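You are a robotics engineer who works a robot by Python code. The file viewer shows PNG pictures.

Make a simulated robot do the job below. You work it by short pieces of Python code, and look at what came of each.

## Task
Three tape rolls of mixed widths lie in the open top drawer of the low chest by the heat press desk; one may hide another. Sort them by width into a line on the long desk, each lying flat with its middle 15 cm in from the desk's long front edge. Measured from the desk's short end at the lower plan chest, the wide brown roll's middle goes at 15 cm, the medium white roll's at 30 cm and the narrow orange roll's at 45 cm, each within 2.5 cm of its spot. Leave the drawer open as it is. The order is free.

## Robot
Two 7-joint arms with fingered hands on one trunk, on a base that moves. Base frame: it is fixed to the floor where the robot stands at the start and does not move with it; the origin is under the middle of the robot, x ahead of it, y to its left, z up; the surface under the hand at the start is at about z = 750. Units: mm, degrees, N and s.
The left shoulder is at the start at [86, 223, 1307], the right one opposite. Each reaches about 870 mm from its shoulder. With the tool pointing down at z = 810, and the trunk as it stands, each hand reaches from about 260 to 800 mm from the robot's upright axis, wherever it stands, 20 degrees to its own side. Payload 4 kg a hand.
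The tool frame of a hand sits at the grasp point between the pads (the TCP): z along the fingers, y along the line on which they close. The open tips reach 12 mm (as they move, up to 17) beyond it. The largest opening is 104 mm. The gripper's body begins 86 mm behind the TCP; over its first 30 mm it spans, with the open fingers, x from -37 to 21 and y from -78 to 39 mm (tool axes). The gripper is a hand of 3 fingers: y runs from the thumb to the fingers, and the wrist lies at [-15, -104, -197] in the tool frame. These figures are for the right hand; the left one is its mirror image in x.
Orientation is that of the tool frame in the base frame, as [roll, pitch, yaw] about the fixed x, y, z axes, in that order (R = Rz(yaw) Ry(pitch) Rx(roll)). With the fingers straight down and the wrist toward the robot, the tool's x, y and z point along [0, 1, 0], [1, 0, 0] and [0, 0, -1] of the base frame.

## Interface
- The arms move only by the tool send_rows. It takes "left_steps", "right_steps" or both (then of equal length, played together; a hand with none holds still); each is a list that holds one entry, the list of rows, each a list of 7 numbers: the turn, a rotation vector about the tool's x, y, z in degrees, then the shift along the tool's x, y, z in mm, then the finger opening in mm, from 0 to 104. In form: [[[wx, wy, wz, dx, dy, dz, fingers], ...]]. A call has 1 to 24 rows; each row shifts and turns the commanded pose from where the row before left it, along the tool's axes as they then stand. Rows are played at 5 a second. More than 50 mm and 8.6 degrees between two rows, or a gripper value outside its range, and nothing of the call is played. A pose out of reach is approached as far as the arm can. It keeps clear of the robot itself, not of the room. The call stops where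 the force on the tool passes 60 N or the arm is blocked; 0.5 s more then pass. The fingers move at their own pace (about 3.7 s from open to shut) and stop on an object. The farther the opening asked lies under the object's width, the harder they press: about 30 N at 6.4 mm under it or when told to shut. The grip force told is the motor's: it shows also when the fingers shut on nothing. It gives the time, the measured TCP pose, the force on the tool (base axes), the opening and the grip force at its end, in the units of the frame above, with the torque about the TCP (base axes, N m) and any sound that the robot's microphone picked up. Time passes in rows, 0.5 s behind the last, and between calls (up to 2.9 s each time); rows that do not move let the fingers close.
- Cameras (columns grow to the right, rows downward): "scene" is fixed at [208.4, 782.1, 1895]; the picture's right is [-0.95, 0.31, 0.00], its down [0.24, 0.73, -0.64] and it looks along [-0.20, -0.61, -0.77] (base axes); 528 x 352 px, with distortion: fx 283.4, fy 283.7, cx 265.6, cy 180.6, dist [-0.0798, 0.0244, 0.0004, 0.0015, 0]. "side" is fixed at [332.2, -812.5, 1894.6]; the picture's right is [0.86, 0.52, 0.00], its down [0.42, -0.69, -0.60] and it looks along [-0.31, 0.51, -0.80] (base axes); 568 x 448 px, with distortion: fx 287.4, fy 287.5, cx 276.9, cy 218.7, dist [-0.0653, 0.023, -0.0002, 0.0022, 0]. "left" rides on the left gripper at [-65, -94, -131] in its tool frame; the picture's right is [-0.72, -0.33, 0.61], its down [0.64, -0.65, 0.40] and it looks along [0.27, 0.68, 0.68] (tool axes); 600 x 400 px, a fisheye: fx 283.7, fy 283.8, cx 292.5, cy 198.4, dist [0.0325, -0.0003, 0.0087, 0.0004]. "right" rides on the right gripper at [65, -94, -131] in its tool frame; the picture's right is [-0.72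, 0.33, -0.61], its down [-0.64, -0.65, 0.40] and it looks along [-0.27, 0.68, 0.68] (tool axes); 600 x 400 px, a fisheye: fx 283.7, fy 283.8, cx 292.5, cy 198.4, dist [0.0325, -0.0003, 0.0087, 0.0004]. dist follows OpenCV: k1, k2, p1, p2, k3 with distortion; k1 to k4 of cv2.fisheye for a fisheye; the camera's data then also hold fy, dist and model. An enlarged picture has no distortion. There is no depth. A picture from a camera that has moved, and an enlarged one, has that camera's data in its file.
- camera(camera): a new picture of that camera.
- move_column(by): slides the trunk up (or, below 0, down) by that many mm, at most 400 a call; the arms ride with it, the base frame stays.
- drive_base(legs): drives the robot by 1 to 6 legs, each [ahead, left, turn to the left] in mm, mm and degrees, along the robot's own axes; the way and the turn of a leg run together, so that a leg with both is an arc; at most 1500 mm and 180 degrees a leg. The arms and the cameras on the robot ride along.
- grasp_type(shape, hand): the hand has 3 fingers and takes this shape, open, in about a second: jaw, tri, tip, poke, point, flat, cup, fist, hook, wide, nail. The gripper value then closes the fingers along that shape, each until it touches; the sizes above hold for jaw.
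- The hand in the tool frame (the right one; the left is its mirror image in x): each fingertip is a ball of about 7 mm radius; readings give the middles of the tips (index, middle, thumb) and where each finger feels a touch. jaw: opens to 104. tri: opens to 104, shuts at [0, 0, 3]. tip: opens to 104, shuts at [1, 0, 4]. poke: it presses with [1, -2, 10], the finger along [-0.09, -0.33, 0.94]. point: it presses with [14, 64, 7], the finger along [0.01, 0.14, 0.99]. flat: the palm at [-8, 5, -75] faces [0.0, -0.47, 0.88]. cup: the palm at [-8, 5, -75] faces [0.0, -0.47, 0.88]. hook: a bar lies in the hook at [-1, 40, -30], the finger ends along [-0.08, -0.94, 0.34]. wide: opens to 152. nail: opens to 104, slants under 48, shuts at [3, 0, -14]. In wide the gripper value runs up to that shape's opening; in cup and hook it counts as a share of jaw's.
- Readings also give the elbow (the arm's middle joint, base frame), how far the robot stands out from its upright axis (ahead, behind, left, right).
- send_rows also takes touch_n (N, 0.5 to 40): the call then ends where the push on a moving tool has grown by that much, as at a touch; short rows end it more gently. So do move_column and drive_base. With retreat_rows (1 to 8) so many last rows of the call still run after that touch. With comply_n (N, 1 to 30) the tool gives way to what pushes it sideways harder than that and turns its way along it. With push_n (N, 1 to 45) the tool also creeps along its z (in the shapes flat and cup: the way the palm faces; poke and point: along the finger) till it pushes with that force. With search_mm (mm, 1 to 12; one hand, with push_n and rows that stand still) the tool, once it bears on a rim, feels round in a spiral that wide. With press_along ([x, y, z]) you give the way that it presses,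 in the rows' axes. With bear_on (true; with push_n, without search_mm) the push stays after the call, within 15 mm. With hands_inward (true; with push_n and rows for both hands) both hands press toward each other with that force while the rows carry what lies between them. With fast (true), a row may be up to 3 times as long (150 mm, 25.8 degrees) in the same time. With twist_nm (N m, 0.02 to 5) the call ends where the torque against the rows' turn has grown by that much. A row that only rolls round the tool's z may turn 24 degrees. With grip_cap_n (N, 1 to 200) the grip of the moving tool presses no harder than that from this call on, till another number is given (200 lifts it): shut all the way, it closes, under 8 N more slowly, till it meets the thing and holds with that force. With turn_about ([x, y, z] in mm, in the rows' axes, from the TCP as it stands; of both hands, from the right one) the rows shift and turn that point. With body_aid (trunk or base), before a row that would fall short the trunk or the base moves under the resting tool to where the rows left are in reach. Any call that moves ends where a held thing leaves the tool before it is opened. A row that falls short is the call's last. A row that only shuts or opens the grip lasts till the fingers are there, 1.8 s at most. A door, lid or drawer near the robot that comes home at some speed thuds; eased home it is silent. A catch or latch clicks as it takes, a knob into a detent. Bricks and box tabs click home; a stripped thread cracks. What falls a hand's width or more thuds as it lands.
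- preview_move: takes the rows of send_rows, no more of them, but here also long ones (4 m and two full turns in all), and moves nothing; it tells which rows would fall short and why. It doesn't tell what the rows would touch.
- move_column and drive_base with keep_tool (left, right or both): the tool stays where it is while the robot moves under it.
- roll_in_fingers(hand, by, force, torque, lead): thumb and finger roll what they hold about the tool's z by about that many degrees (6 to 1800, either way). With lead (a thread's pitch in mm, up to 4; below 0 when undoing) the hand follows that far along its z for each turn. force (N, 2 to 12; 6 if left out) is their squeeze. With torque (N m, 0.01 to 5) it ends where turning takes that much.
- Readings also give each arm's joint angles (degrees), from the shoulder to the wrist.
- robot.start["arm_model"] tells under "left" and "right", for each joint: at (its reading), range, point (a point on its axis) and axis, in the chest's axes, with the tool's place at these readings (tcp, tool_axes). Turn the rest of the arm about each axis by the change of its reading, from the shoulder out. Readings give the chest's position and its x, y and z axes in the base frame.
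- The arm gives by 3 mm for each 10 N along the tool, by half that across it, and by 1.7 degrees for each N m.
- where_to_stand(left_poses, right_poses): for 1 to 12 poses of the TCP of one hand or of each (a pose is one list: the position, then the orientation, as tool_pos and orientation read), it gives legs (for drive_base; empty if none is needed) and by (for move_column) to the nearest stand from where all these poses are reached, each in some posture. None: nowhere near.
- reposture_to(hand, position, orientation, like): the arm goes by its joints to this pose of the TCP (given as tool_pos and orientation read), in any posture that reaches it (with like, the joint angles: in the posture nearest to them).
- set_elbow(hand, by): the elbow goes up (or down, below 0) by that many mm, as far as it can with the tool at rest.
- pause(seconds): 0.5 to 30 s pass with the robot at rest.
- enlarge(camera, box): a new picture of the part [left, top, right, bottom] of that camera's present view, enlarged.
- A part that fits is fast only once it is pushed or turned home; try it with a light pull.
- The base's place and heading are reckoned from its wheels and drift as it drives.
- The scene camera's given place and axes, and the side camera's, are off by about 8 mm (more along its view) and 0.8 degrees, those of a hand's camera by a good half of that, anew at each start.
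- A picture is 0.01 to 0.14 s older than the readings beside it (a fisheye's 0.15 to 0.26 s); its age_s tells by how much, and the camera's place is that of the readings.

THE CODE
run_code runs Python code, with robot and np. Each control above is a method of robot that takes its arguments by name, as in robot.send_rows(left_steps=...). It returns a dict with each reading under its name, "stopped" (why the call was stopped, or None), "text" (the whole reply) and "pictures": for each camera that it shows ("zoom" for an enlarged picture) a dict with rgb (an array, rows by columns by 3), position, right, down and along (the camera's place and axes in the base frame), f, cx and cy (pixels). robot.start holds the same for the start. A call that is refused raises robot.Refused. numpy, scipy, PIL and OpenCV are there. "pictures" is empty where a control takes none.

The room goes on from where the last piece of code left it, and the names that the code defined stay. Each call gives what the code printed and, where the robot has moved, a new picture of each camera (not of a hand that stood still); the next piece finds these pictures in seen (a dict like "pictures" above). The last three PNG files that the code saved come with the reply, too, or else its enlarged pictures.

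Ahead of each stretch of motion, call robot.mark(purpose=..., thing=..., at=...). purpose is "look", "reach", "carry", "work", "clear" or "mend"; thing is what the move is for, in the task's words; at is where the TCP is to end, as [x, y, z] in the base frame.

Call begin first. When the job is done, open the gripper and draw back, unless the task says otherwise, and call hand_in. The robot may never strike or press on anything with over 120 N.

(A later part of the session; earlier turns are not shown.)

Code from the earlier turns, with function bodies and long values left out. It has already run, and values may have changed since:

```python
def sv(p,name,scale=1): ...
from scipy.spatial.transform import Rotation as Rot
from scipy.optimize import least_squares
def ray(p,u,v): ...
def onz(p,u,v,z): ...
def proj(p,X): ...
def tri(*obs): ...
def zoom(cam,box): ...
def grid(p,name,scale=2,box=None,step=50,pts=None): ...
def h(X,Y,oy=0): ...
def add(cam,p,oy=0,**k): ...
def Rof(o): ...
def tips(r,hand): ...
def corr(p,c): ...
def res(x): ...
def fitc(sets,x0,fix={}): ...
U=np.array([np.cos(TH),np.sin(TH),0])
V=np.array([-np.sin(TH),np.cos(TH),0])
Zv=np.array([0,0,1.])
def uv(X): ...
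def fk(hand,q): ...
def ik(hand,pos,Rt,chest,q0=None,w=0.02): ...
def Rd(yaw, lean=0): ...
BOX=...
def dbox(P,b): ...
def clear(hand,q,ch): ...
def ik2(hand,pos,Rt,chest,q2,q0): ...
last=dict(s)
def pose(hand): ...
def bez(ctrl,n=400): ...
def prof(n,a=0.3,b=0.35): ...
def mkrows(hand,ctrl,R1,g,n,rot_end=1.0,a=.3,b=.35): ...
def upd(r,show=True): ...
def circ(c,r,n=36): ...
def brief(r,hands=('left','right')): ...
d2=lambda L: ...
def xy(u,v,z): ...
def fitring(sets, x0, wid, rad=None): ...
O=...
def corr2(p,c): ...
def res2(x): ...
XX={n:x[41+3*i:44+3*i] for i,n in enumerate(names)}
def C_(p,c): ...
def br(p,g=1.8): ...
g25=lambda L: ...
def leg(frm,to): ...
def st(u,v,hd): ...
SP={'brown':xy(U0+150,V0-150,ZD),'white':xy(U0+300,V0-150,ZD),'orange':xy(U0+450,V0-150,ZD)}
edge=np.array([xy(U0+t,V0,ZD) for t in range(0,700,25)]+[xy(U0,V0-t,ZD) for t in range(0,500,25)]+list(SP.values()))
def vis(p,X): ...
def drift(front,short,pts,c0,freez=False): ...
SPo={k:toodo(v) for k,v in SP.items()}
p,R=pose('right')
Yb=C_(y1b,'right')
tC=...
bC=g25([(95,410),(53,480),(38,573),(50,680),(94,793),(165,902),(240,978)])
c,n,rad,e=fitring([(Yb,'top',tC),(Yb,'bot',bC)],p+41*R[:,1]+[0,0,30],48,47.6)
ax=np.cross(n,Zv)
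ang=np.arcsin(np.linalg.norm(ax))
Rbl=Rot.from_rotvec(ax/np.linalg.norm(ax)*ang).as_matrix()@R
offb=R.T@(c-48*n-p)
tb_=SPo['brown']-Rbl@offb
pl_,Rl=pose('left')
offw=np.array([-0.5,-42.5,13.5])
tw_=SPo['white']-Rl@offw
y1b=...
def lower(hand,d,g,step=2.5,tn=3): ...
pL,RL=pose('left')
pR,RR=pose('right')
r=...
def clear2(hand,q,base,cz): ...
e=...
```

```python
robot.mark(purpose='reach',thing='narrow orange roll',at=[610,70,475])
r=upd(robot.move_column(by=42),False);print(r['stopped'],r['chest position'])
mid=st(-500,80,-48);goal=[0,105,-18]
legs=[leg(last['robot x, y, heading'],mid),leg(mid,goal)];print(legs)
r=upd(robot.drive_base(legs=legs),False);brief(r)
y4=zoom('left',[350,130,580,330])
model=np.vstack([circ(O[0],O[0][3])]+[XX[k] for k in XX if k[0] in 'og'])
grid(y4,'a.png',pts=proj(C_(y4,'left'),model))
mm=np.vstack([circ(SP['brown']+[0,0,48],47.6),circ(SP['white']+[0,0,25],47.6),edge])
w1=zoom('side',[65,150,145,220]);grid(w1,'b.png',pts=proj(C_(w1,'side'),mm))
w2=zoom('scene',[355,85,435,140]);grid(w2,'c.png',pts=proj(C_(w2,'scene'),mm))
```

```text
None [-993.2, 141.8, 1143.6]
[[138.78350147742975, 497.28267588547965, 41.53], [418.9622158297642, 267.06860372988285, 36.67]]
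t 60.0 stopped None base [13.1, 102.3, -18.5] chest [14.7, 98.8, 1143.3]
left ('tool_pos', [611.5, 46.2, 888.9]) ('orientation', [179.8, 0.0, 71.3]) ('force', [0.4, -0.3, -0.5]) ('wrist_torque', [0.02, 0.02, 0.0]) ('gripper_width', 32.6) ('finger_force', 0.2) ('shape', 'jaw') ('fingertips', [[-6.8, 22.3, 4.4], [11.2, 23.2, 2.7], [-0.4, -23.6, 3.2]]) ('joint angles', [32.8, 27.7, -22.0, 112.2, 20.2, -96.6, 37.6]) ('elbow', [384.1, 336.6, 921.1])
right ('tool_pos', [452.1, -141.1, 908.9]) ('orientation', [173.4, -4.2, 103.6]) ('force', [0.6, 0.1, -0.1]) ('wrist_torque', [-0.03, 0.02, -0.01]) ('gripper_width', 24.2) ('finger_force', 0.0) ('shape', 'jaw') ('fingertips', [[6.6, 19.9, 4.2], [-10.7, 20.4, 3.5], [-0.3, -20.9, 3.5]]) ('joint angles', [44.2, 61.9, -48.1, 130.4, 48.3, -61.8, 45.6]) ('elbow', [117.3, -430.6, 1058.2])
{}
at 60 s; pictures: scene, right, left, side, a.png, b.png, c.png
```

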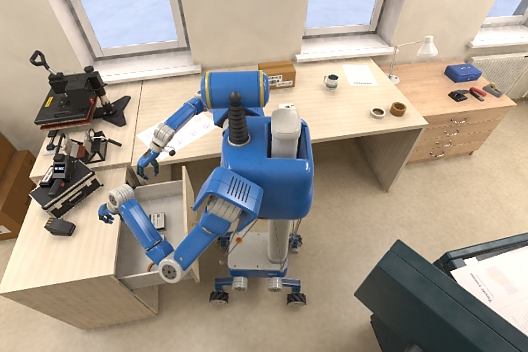

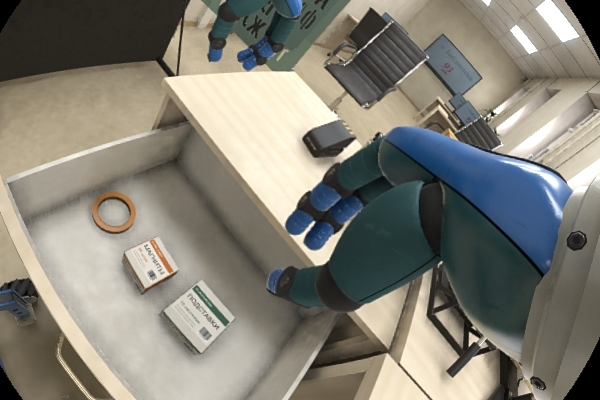

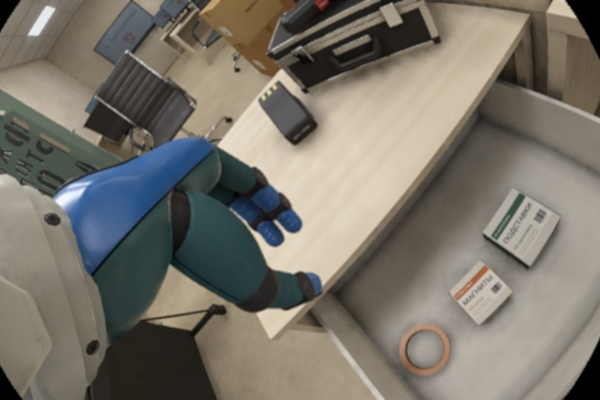

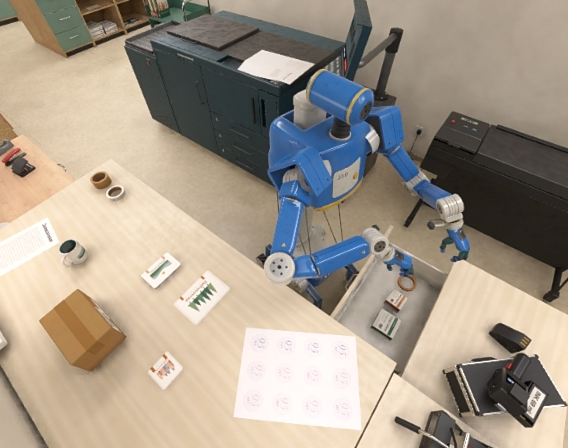

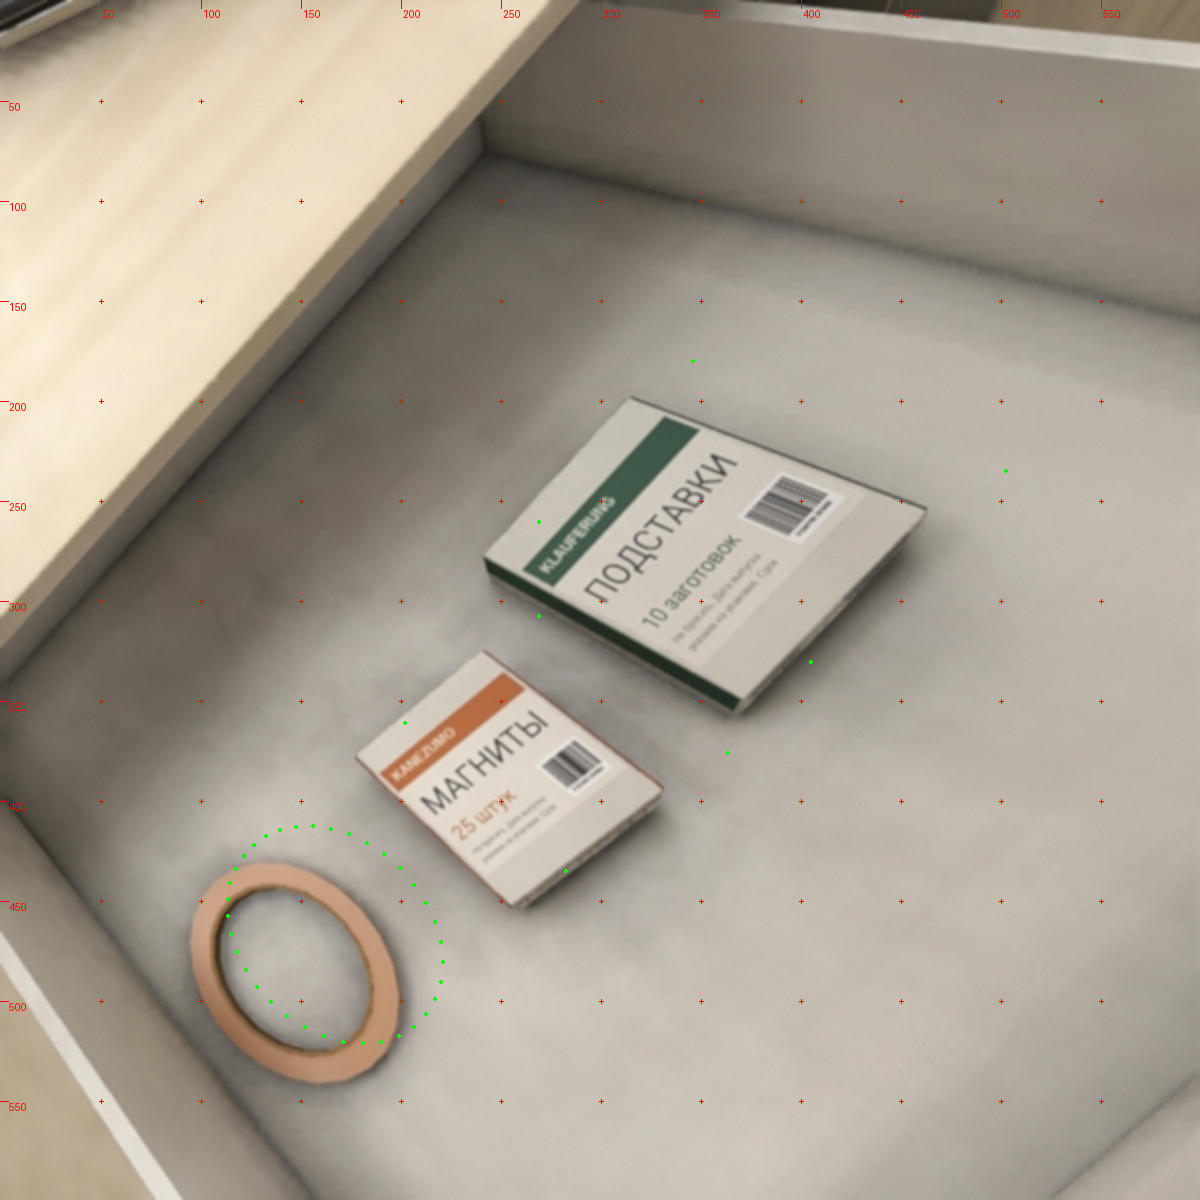

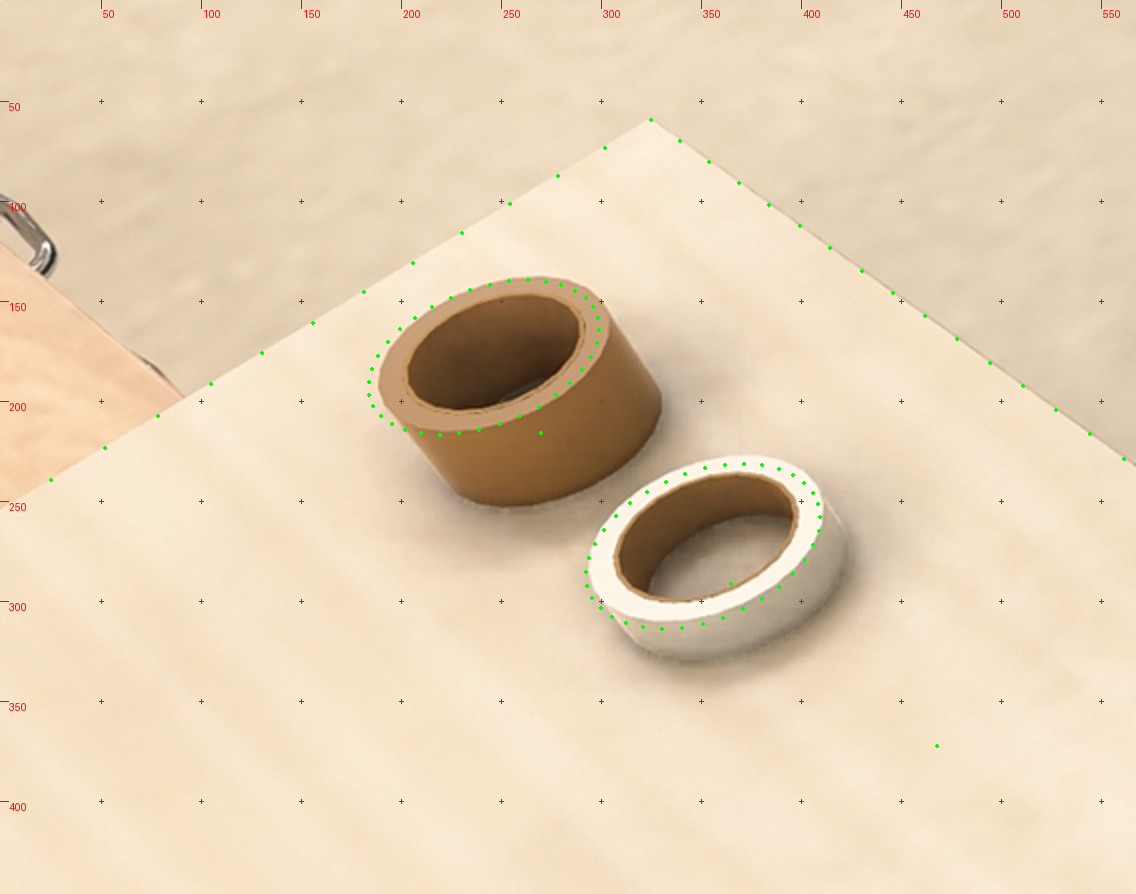

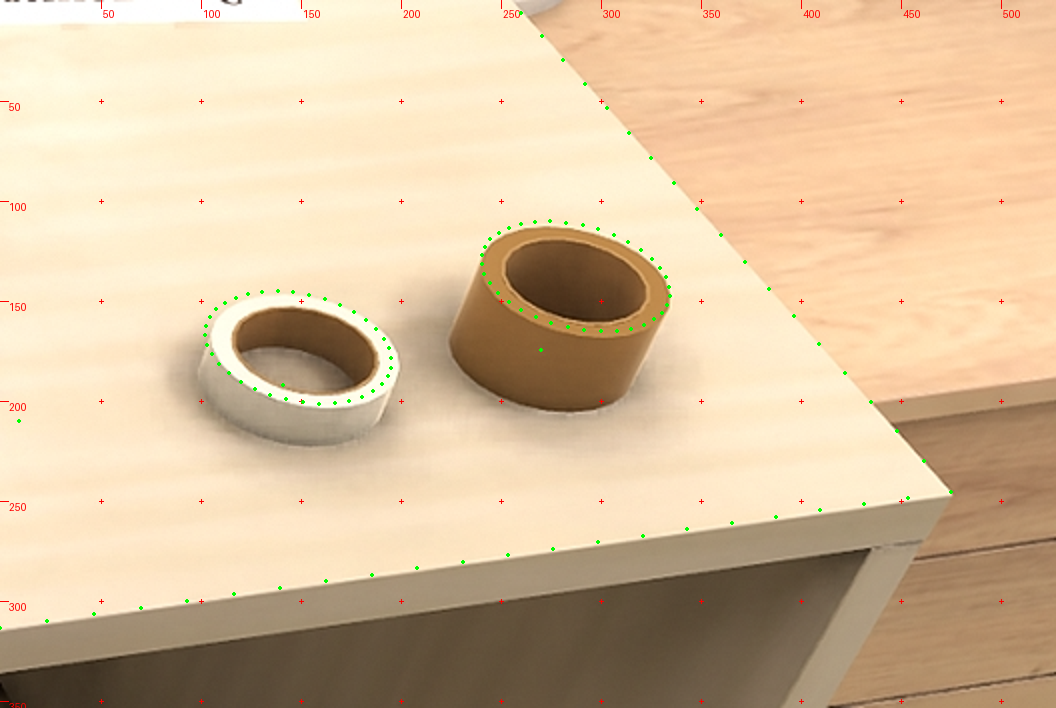

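```python
Y4=C_(y4,'left')
cp=dict(oTL=(357,757),oTR=(485,650),oBR=(663,790),oBL=(513,906),gTL=(485,557),gTR=(630,398),gBR=(927,510),gBL=(740,701))
A=np.array([XX[k] for k in cp]);Bq=np.array([onz(Y4,*h(*v),XX[k][2]) for k,v in cp.items()])
f=lambda x,P:Rot.from_euler('z',x[2],degrees=True).apply(P-A.mean(0))+A.mean(0)+[x[0],x[1],0]
so=least_squares(lambda x:(f(x,A)-Bq)[:,:2].ravel(),np.zeros(3));xd=so.x;print(xd,so.fun.std())
w2o=lambda P:f(xd,np.array(P,float))
Of=fitc([(Y4,0,[(190,940),(205,888),(265,862),(330,882),(380,940),(398,1005),(380,1060),(325,1082),(260,1060),(208,1005)])],O[0],{2:476.5});print(Of,w2o(O[0][:3]))
oc=Of[0][:3];Ro=Rd(78+xd[2]);po=oc+43*Ro[:,1]-1*Ro[:,0];po[2]=500
print(po)
robot.mark(purpose='reach',thing='narrow orange roll',at=[float(po[0]),float(po[1]),475.])
rl=mkrows('left',[po-22*U+[0,0,270],po-20*U+[0,0,130],po+[0,0,60],po],Ro,30,15,rot_end=.6,a=.25,b=.5)
pv=robot.preview_move(left_steps=[rl+[[0,0,0,0,0,30,30]]])['text'];print(pv)
if pv.startswith('every') and np.linalg.norm(oc[:2]-w2o(O[0][:3])[:2])<6:
    r=upd(robot.send_rows(left_steps=[rl]),False);brief(r,['left'])
    y1=zoom('left',[230,180,450,400]); y2=zoom('right',[60,160,160,260]); y3=zoom('scene',[125,215,225,295])
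```

```text
[ 8.5  26.88  0.92] 0.5285539486483566
(array([572.84, 106.24, 476.5 ,  47.79]), 0.63) [574.29 105.49 476.  ]
[614.84  96.99 500.  ]
every row is in reach
left fingertips at the last pose, as now bent (base frame): [[637.0, 85.0, 466.0], [641.0, 101.0, 467.0], [592.0, 100.0, 467.0]]
t 63.3 stopped None base [13.1, 102.3, -18.5] chest [14.8, 98.6, 1143.2]
left ('tool_pos', [616.1, 95.2, 499.9]) ('orientation', [180.0, -0.1, 79.0]) ('force', [0.4, 0.0, 0.2]) ('wrist_torque', [0.01, 0.02, 0.03]) ('gripper_width', 30.1) ('finger_force', 0.0) ('shape', 'jaw') ('fingertips', [[-6.1, 20.7, 4.3], [10.7, 21.9, 3.4], [0.2, -23.3, 3.5]]) ('joint angles', [18.3, 14.8, -31.1, 56.1, -6.1, -36.5, 49.9]) ('elbow', [295.9, 305.9, 854.3])
{"left joints allow a turn about the tool's z of": [30.0, -60.0]}
at 63 s; pictures: scene, left, side, 121_zoom.png, 122_zoom.png, 123_zoom.png
```

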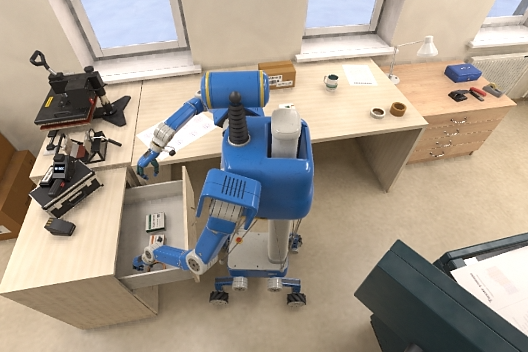

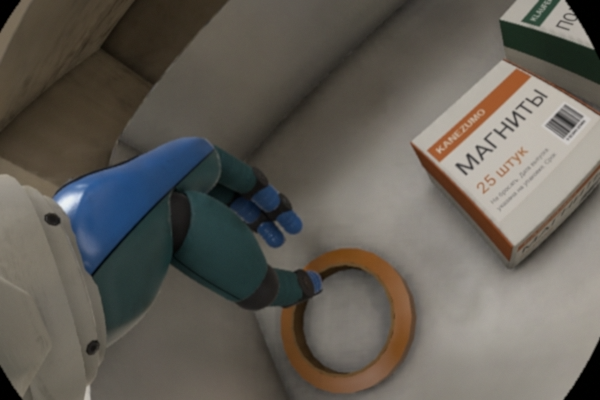

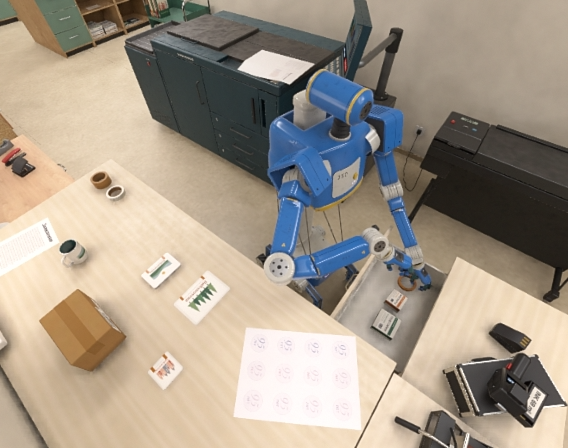

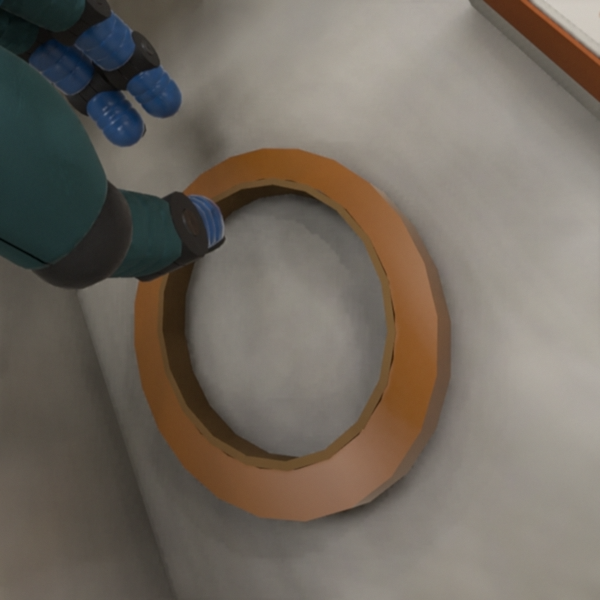

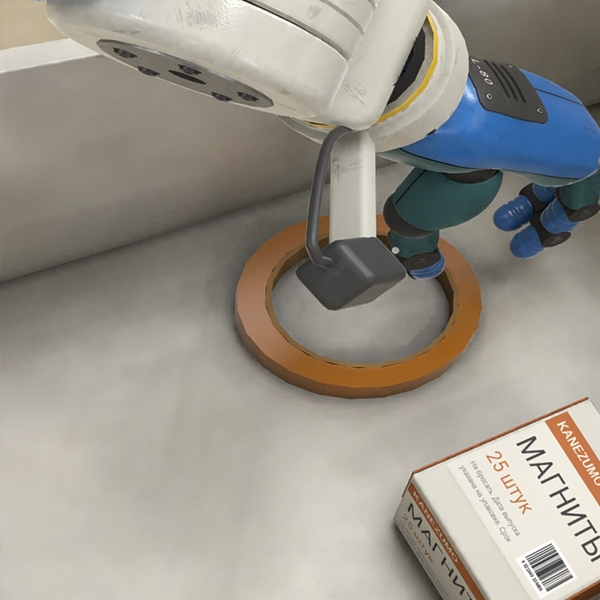

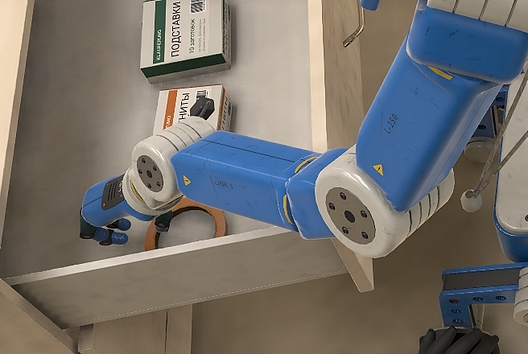

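```python
p,R=pose('left');Y1=C_(y1,'left')
to=[(196,178),(227,158),(262,148),(298,149),(334,160),(372,183),(402,219),(426,264),(437,316),(437,372),(421,428),(392,476),(352,508),(302,521),(254,517),(211,492),(175,454),(150,410),(137,358),(135,305)]
Of2=fitc([(Y1,0,d2(to))],list(oc)+[47.5],{3:47.5});print(Of2,R.T@(Of2[0][:3]-p))
bw=Rot.from_euler('z',-xd[2],degrees=True).apply(np.array([14.8,98.6,0])-A.mean(0)-[xd[0],xd[1],0])+A.mean(0);base=(bw[0],bw[1],-18.5-xd[2]);print(base)
q=np.array(last['left_joint angles']);print(clear2('left',q,base,1143.2))
pc,Rc,_=fk('left',q);q1=ik('left',pc-[0,0,26],Rc,np.zeros(3),q)[0];print(q1,clear2('left',q1,base,1143.2))
y5=zoom('side',[370,190,440,270]);y7=zoom('right',[0,40,140,200])
```

```text
(array([571.74, 107.43, 475.97,  47.5 ]), 0.18) [  3.5  -45.88  23.94]
(np.float64(9.564005169777147), np.float64(80.25270765253093), np.float64(-19.416922667544426))
{'front': 77, 'chest': 171, 'desk': 522, 'wall': 110}
[ 20.85  11.99 -30.83  46.05  -9.25 -30.22  52.56] {'front': 67, 'chest': 172, 'desk': 523, 'wall': 87}
at 63 s; pictures: 125_zoom.png, 126_zoom.png
```

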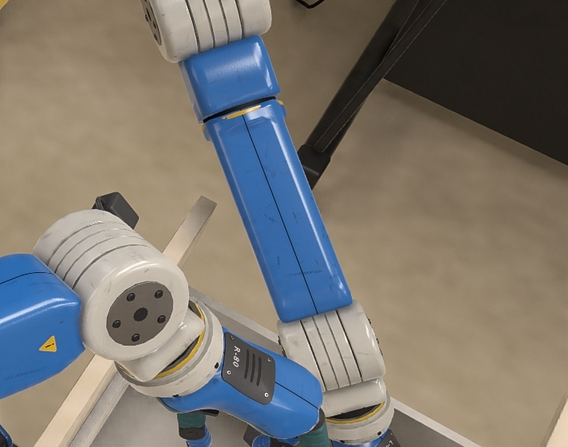

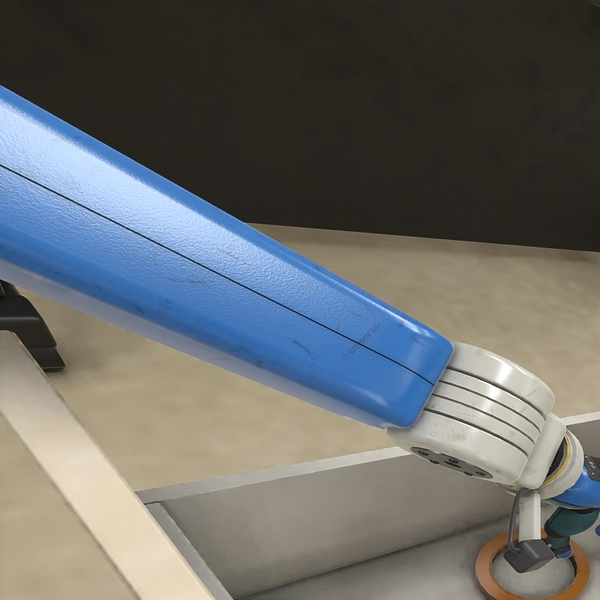

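```python
rows=[[0,0,0,1,-.8,4.5,25]]*3+[[0,0,0,0,0,4,25],[0,0,0,0,0,3,25]]+[[0,0,0,0,0,1.6,25]]*6
r=upd(robot.send_rows(left_steps=[rows],touch_n=3),False);brief(r,['left'])
y1=zoom('left',[220,180,440,400]); y2=zoom('right',[80,180,160,250])
```

```text
t 66.1 stopped stopped in row 11 (left hand): the force on the tool changed by as much as was asked; the commanded pose now lies on the row's line, as far along as the tool got base [13.0, 102.3, -18.6] chest [14.4, 98.5, 1143.1]
left ('tool_pos', [613.4, 97.0, 473.8]) ('orientation', [180.0, 0.0, 79.0]) ('force', [-0.9, 0.0, 1.1]) ('wrist_torque', [-0.04, 0.02, 0.0]) ('gripper_width', 26.6) ('finger_force', 0.1) ('shape', 'jaw') ('fingertips', [[-6.2, 19.9, 3.8], [11.3, 18.8, 3.1], [0.3, -19.9, 2.5]]) ('touch', [None, None, [-3.5, -22.8, 12.3]]) ('joint angles', [20.3, 12.1, -30.4, 46.4, -9.3, -30.0, 52.2]) ('elbow', [300.0, 285.6, 857.9])
{"left joints allow a turn about the tool's z of": [20.0, -50.0], 'stopped in row 11 (left hand)': "the force on the tool changed by as much as was asked; the commanded pose now lies on the row's line, as far along as the tool got"}
at 66 s; pictures: scene, left, side, 128_zoom.png, 129_zoom.png
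```

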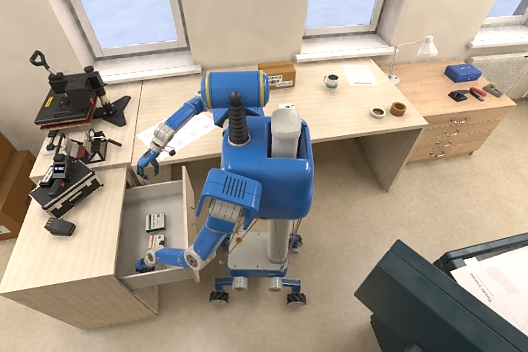

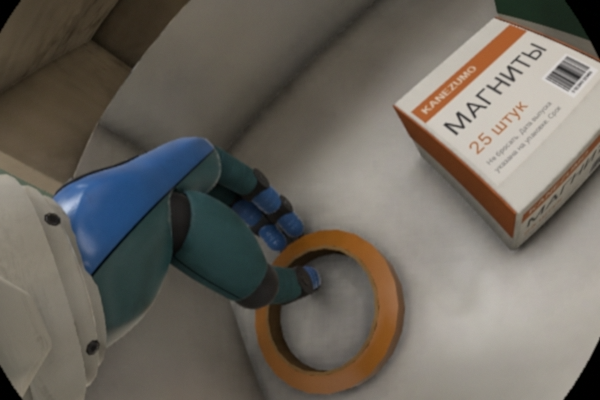

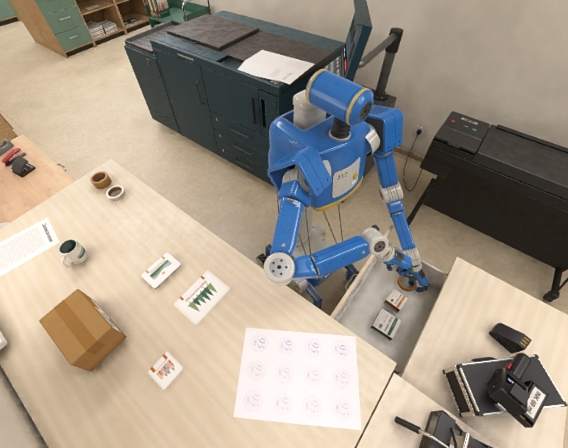

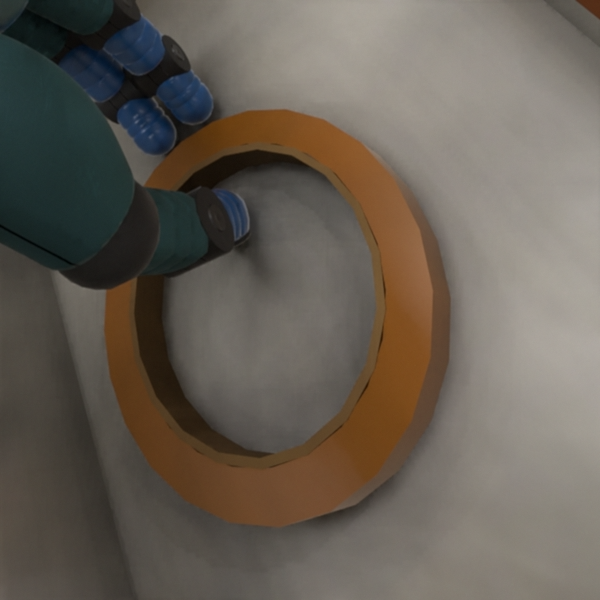

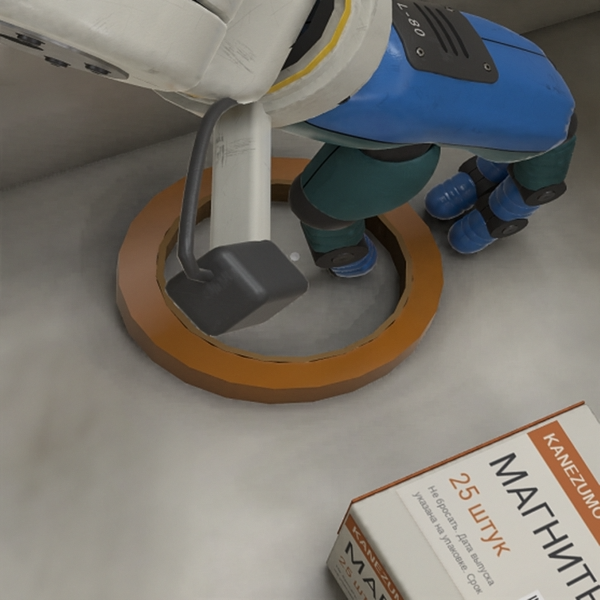

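```python
tO=[(187,138),(218,119),(252,110),(288,110),(326,122),(363,145),(395,181),(419,227),(433,290),(430,360),(412,420),(380,475),(335,512),(280,526),(225,522),(180,495),(142,452),(116,402),(105,345)]
p,R=pose('left');c,n,rad,e=fitring([(C_(y1,'left'),'top',tO),(C_(y1,'left'),'bot',[(437,245),(450,300),(448,360),(432,418)])],p-42*R[:,1],12,47.5);print(R.T@(c-p),R.T@n,e,'top above TCP',(c-p)@n)
r=upd(robot.send_rows(left_steps=[[[0,0,0,0,0,0,0]]*4],grip_cap_n=12,push_n=3),False);brief(r,['left'])
y1=zoom('left',[220,180,440,400]); y2=zoom('right',[80,180,160,250])
grid(br(y1,1.3),'a.png',pts=tO,box=(0,0,500,560));grid(y2,'b.png',box=(80,80,600,450))
```

```text
[  2.03 -42.18  -2.14] [-0.   -0.01 -1.  ] 0.18503076633745205 top above TCP 2.7693515506592923
t 68.0 stopped None base [13.1, 102.3, -18.5] chest [14.3, 99.5, 1144.2]
left ('tool_pos', [613.5, 97.3, 473.8]) ('orientation', [-179.9, 0.0, 79.0]) ('force', [-0.6, 1.1, 4.5]) ('mean force', [-0.74, 0.14, 2.57]) ('wrist_torque', [-0.02, 0.05, -0.06]) ('gripper_width', 7.0) ('finger_force', 12.0) ('shape', 'jaw') ('fingertips', [[-6.1, 10.7, 3.7], [11.9, 8.9, 3.7], [0.1, -12.6, 3.4]]) ('touch', [[-6.6, 5.1, 3.8], [10.5, 3.7, 4.5], [-1.0, -10.6, 5.5]]) ('joint angles', [20.5, 12.1, -30.4, 46.1, -9.2, -30.0, 52.1]) ('elbow', [301.7, 285.6, 858.6])
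{"left joints allow a turn about the tool's z of": [20.0, -40.0]}
at 68 s; pictures: scene, left, side, a.png, b.png
```

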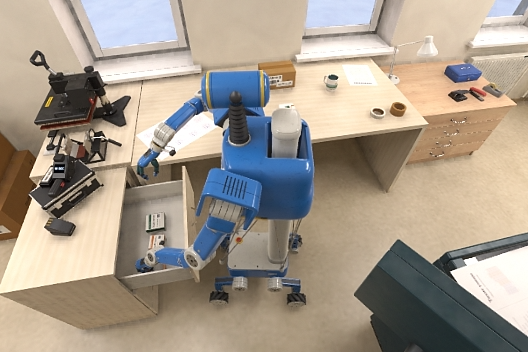

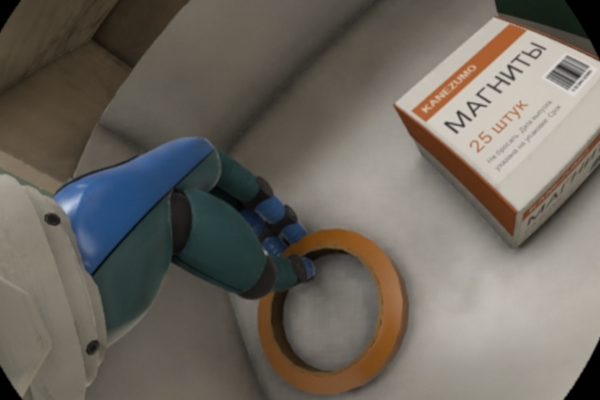

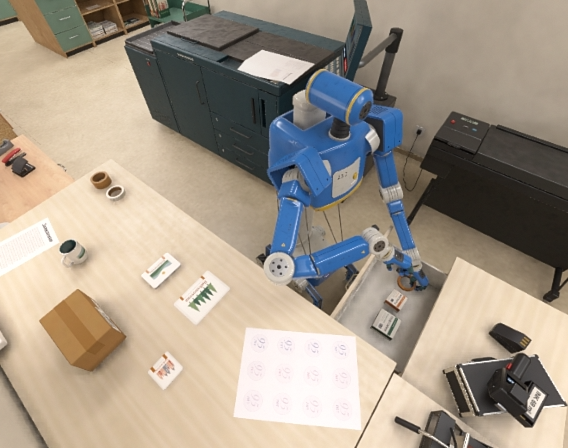

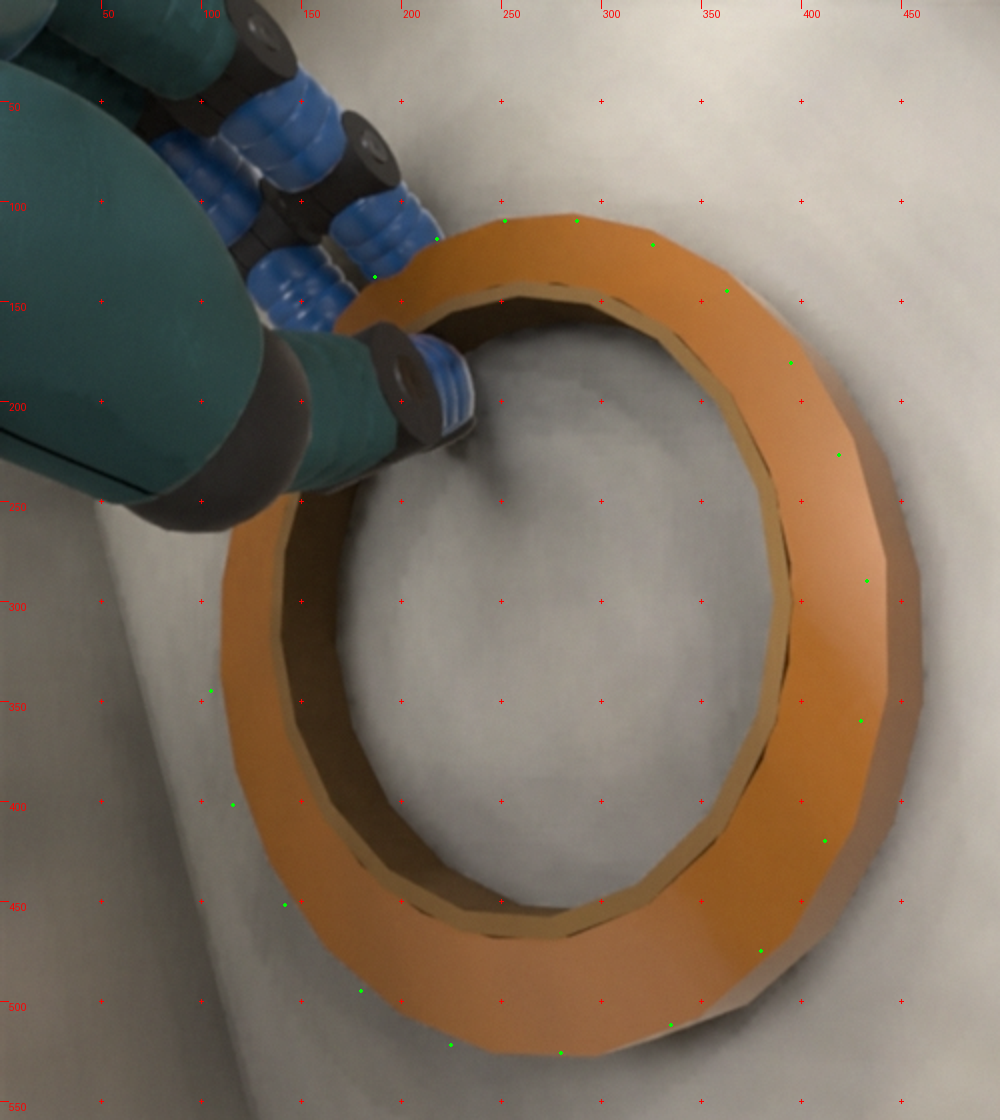

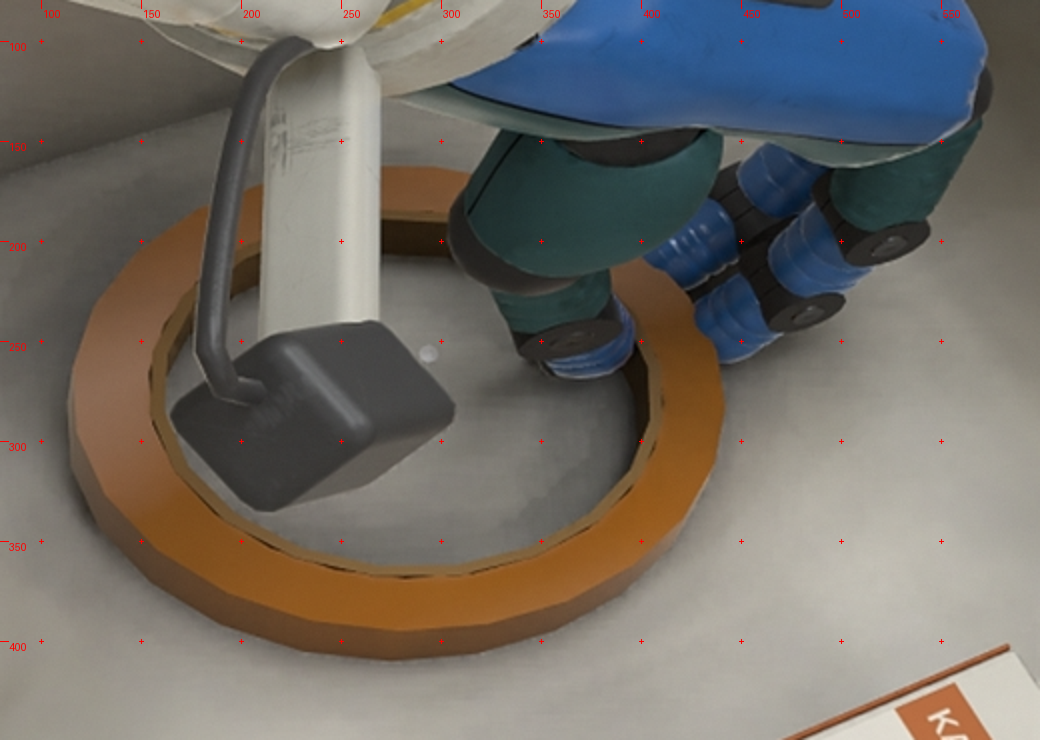

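```python
robot.mark(purpose='carry',thing='narrow orange roll',at=[float(v) for v in xy(-765,-549,764)])
p,R=pose('left')
rl=mkrows('left',[p+[0,0,45]],None,0,7,a=.6,b=.3)
r=upd(robot.send_rows(left_steps=[rl]),False);brief(r,['left'])
tO1=[h(*a) for a in[(440,238),(505,217),(578,213),(652,231),(727,272),(797,340),(853,437),(886,560),(887,692),(857,822),(793,935),(703,1015),(600,1055),(495,1052),(400,1012),(322,942),(266,855),(233,760),(220,665)]]
y1=zoom('left',[220,180,440,400]);grid(br(y1,1.3),'a.png',pts=tO1,box=(0,0,500,560))
```

```text
t 69.7 stopped None base [13.1, 102.3, -18.5] chest [14.1, 99.2, 1143.8]
left ('tool_pos', [612.5, 99.3, 516.8]) ('orientation', [180.0, -0.1, 79.0]) ('force', [0.4, -0.4, -0.7]) ('wrist_torque', [0.0, -0.01, 0.03]) ('gripper_width', 7.2) ('finger_force', 12.4) ('shape', 'jaw') ('fingertips', [[-6.1, 10.7, 3.7], [11.9, 7.9, 4.0], [0.1, -12.6, 3.4]]) ('touch', [[-6.0, 4.5, 4.3], [9.8, 3.2, 4.5], [-1.4, -7.0, 3.5]]) ('joint angles', [16.2, 16.4, -30.2, 62.5, -4.8, -40.2, 47.9]) ('elbow', [285.3, 317.3, 851.7])
{"left joints allow a turn about the tool's z of": [30.0, -70.0]}
at 70 s; pictures: scene, left, side, a.png
```

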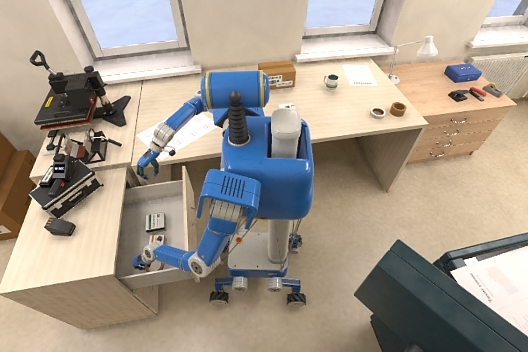

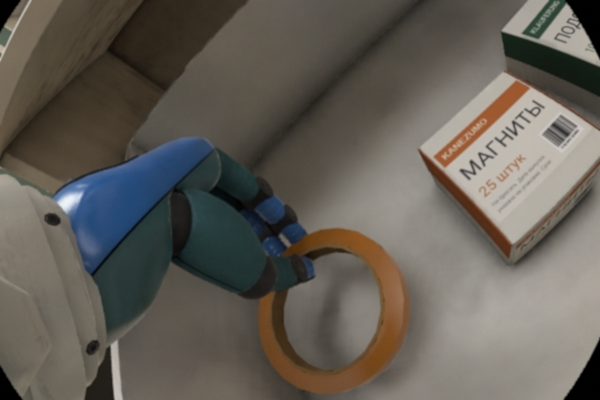

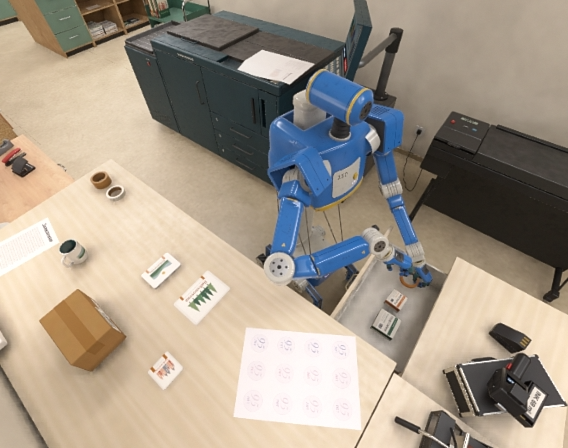

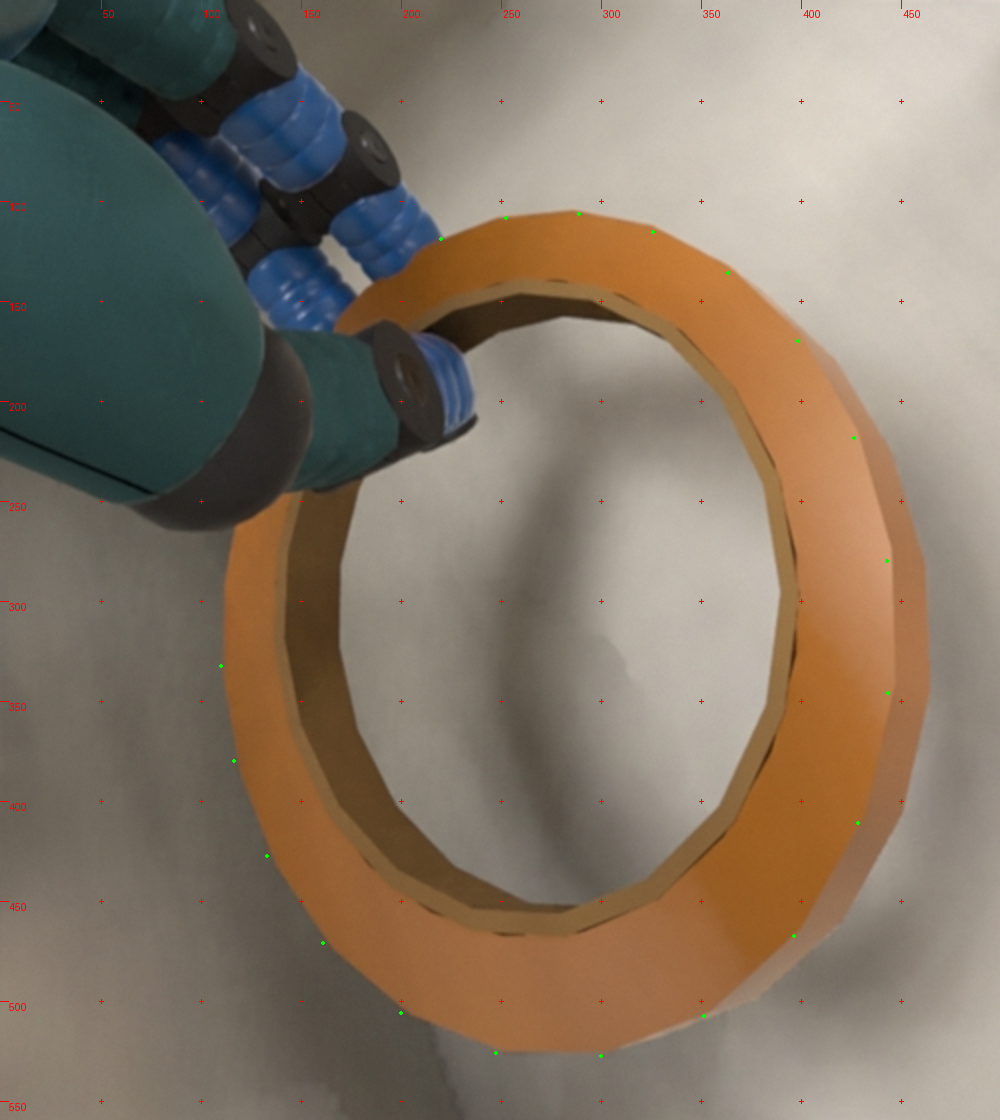

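```python
p,R=pose('left')
rl=mkrows('left',[p-24*U+[0,0,70],p-26*U+[0,0,200],p-26*U+[0,0,335]],None,0,12,a=.4,b=.35)
r=upd(robot.send_rows(left_steps=[rl]),False);brief(r,['left'])
if not r['stopped'] and r['left_gripper_width']>4:
    mid=st(-470,95,-48);goal=st(-935,25,-88)
    legs=[leg(last['robot x, y, heading'],mid),leg(mid,goal)];print(legs)
    r=upd(robot.drive_base(legs=legs),False);brief(r)
wr=robot.camera(camera='right')['pictures']['right'];wl=robot.camera(camera='left')['pictures']['left']
grid(wr,'b.png');grid(wl,'c.png')
y1=zoom('left',[220,180,440,400]);grid(y1,'a.png',pts=tO1,box=(0,0,500,560))
```

```text
t 72.6 stopped None base [13.0, 102.3, -18.5] chest [14.2, 99.4, 1143.4]
left ('tool_pos', [585.9, 104.8, 849.8]) ('orientation', [180.0, 0.0, 79.0]) ('force', [0.0, 0.8, -0.9]) ('wrist_torque', [0.02, -0.02, 0.0]) ('gripper_width', 7.4) ('finger_force', 12.3) ('shape', 'jaw') ('fingertips', [[-6.1, 10.7, 3.7], [11.4, 9.2, 4.2], [1.3, -11.7, 3.5]]) ('touch', [[-4.6, 4.7, 4.3], [9.2, 4.0, 4.7], [0.0, -6.9, 3.3]]) ('joint angles', [20.8, 29.1, -18.8, 120.2, 14.1, -97.1, 40.3]) ('elbow', [330.7, 375.9, 888.4])
{"left joints allow a turn about the tool's z of": [230.0, -30.0]}
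[[-411.01538810082906, -246.01020437279215, -36.17], [-111.54058299503582, -466.7847539507235, -40.0]]
t 78.4 stopped None base [-930.2, 112.2, -91.3] chest [-930.2, 111.8, 1142.8]
left ('tool_pos', [-752.8, -432.3, 851.0]) ('orientation', [180.0, -0.1, 6.6]) ('force', [-0.8, -0.5, -0.2]) ('wrist_torque', [0.0, 0.0, 0.01]) ('gripper_width', 8.7) ('finger_force', 12.1) ('shape', 'jaw') ('fingertips', [[-6.1, 10.7, 3.7], [10.5, 8.9, 2.7], [-0.2, -12.2, 1.9]]) ('touch', [[-6.0, 6.6, 3.7], [9.3, 4.5, 4.0], [-0.6, -7.2, 1.8]]) ('joint angles', [21.0, 29.1, -18.8, 120.1, 14.2, -97.1, 40.3]) ('elbow', [-569.7, -107.6, 890.0])
right ('tool_pos', [-1027.2, -378.1, 908.3]) ('orientation', [173.4, -4.2, 31.2]) ('force', [-0.2, 0.1, -0.5]) ('wrist_torque', [0.03, -0.02, 0.03]) ('gripper_width', 24.2) ('finger_force', 0.1) ('shape', 'jaw') ('fingertips', [[6.6, 19.9, 4.2], [-10.7, 20.4, 3.5], [-0.3, -20.9, 3.5]]) ('joint angles', [44.2, 62.0, -48.0, 130.4, 48.4, -61.8, 45.6]) ('elbow', [-1403.5, -146.1, 1061.6])
{}
at 78 s; pictures: scene, right, left, side, b.png, c.png, a.png
```

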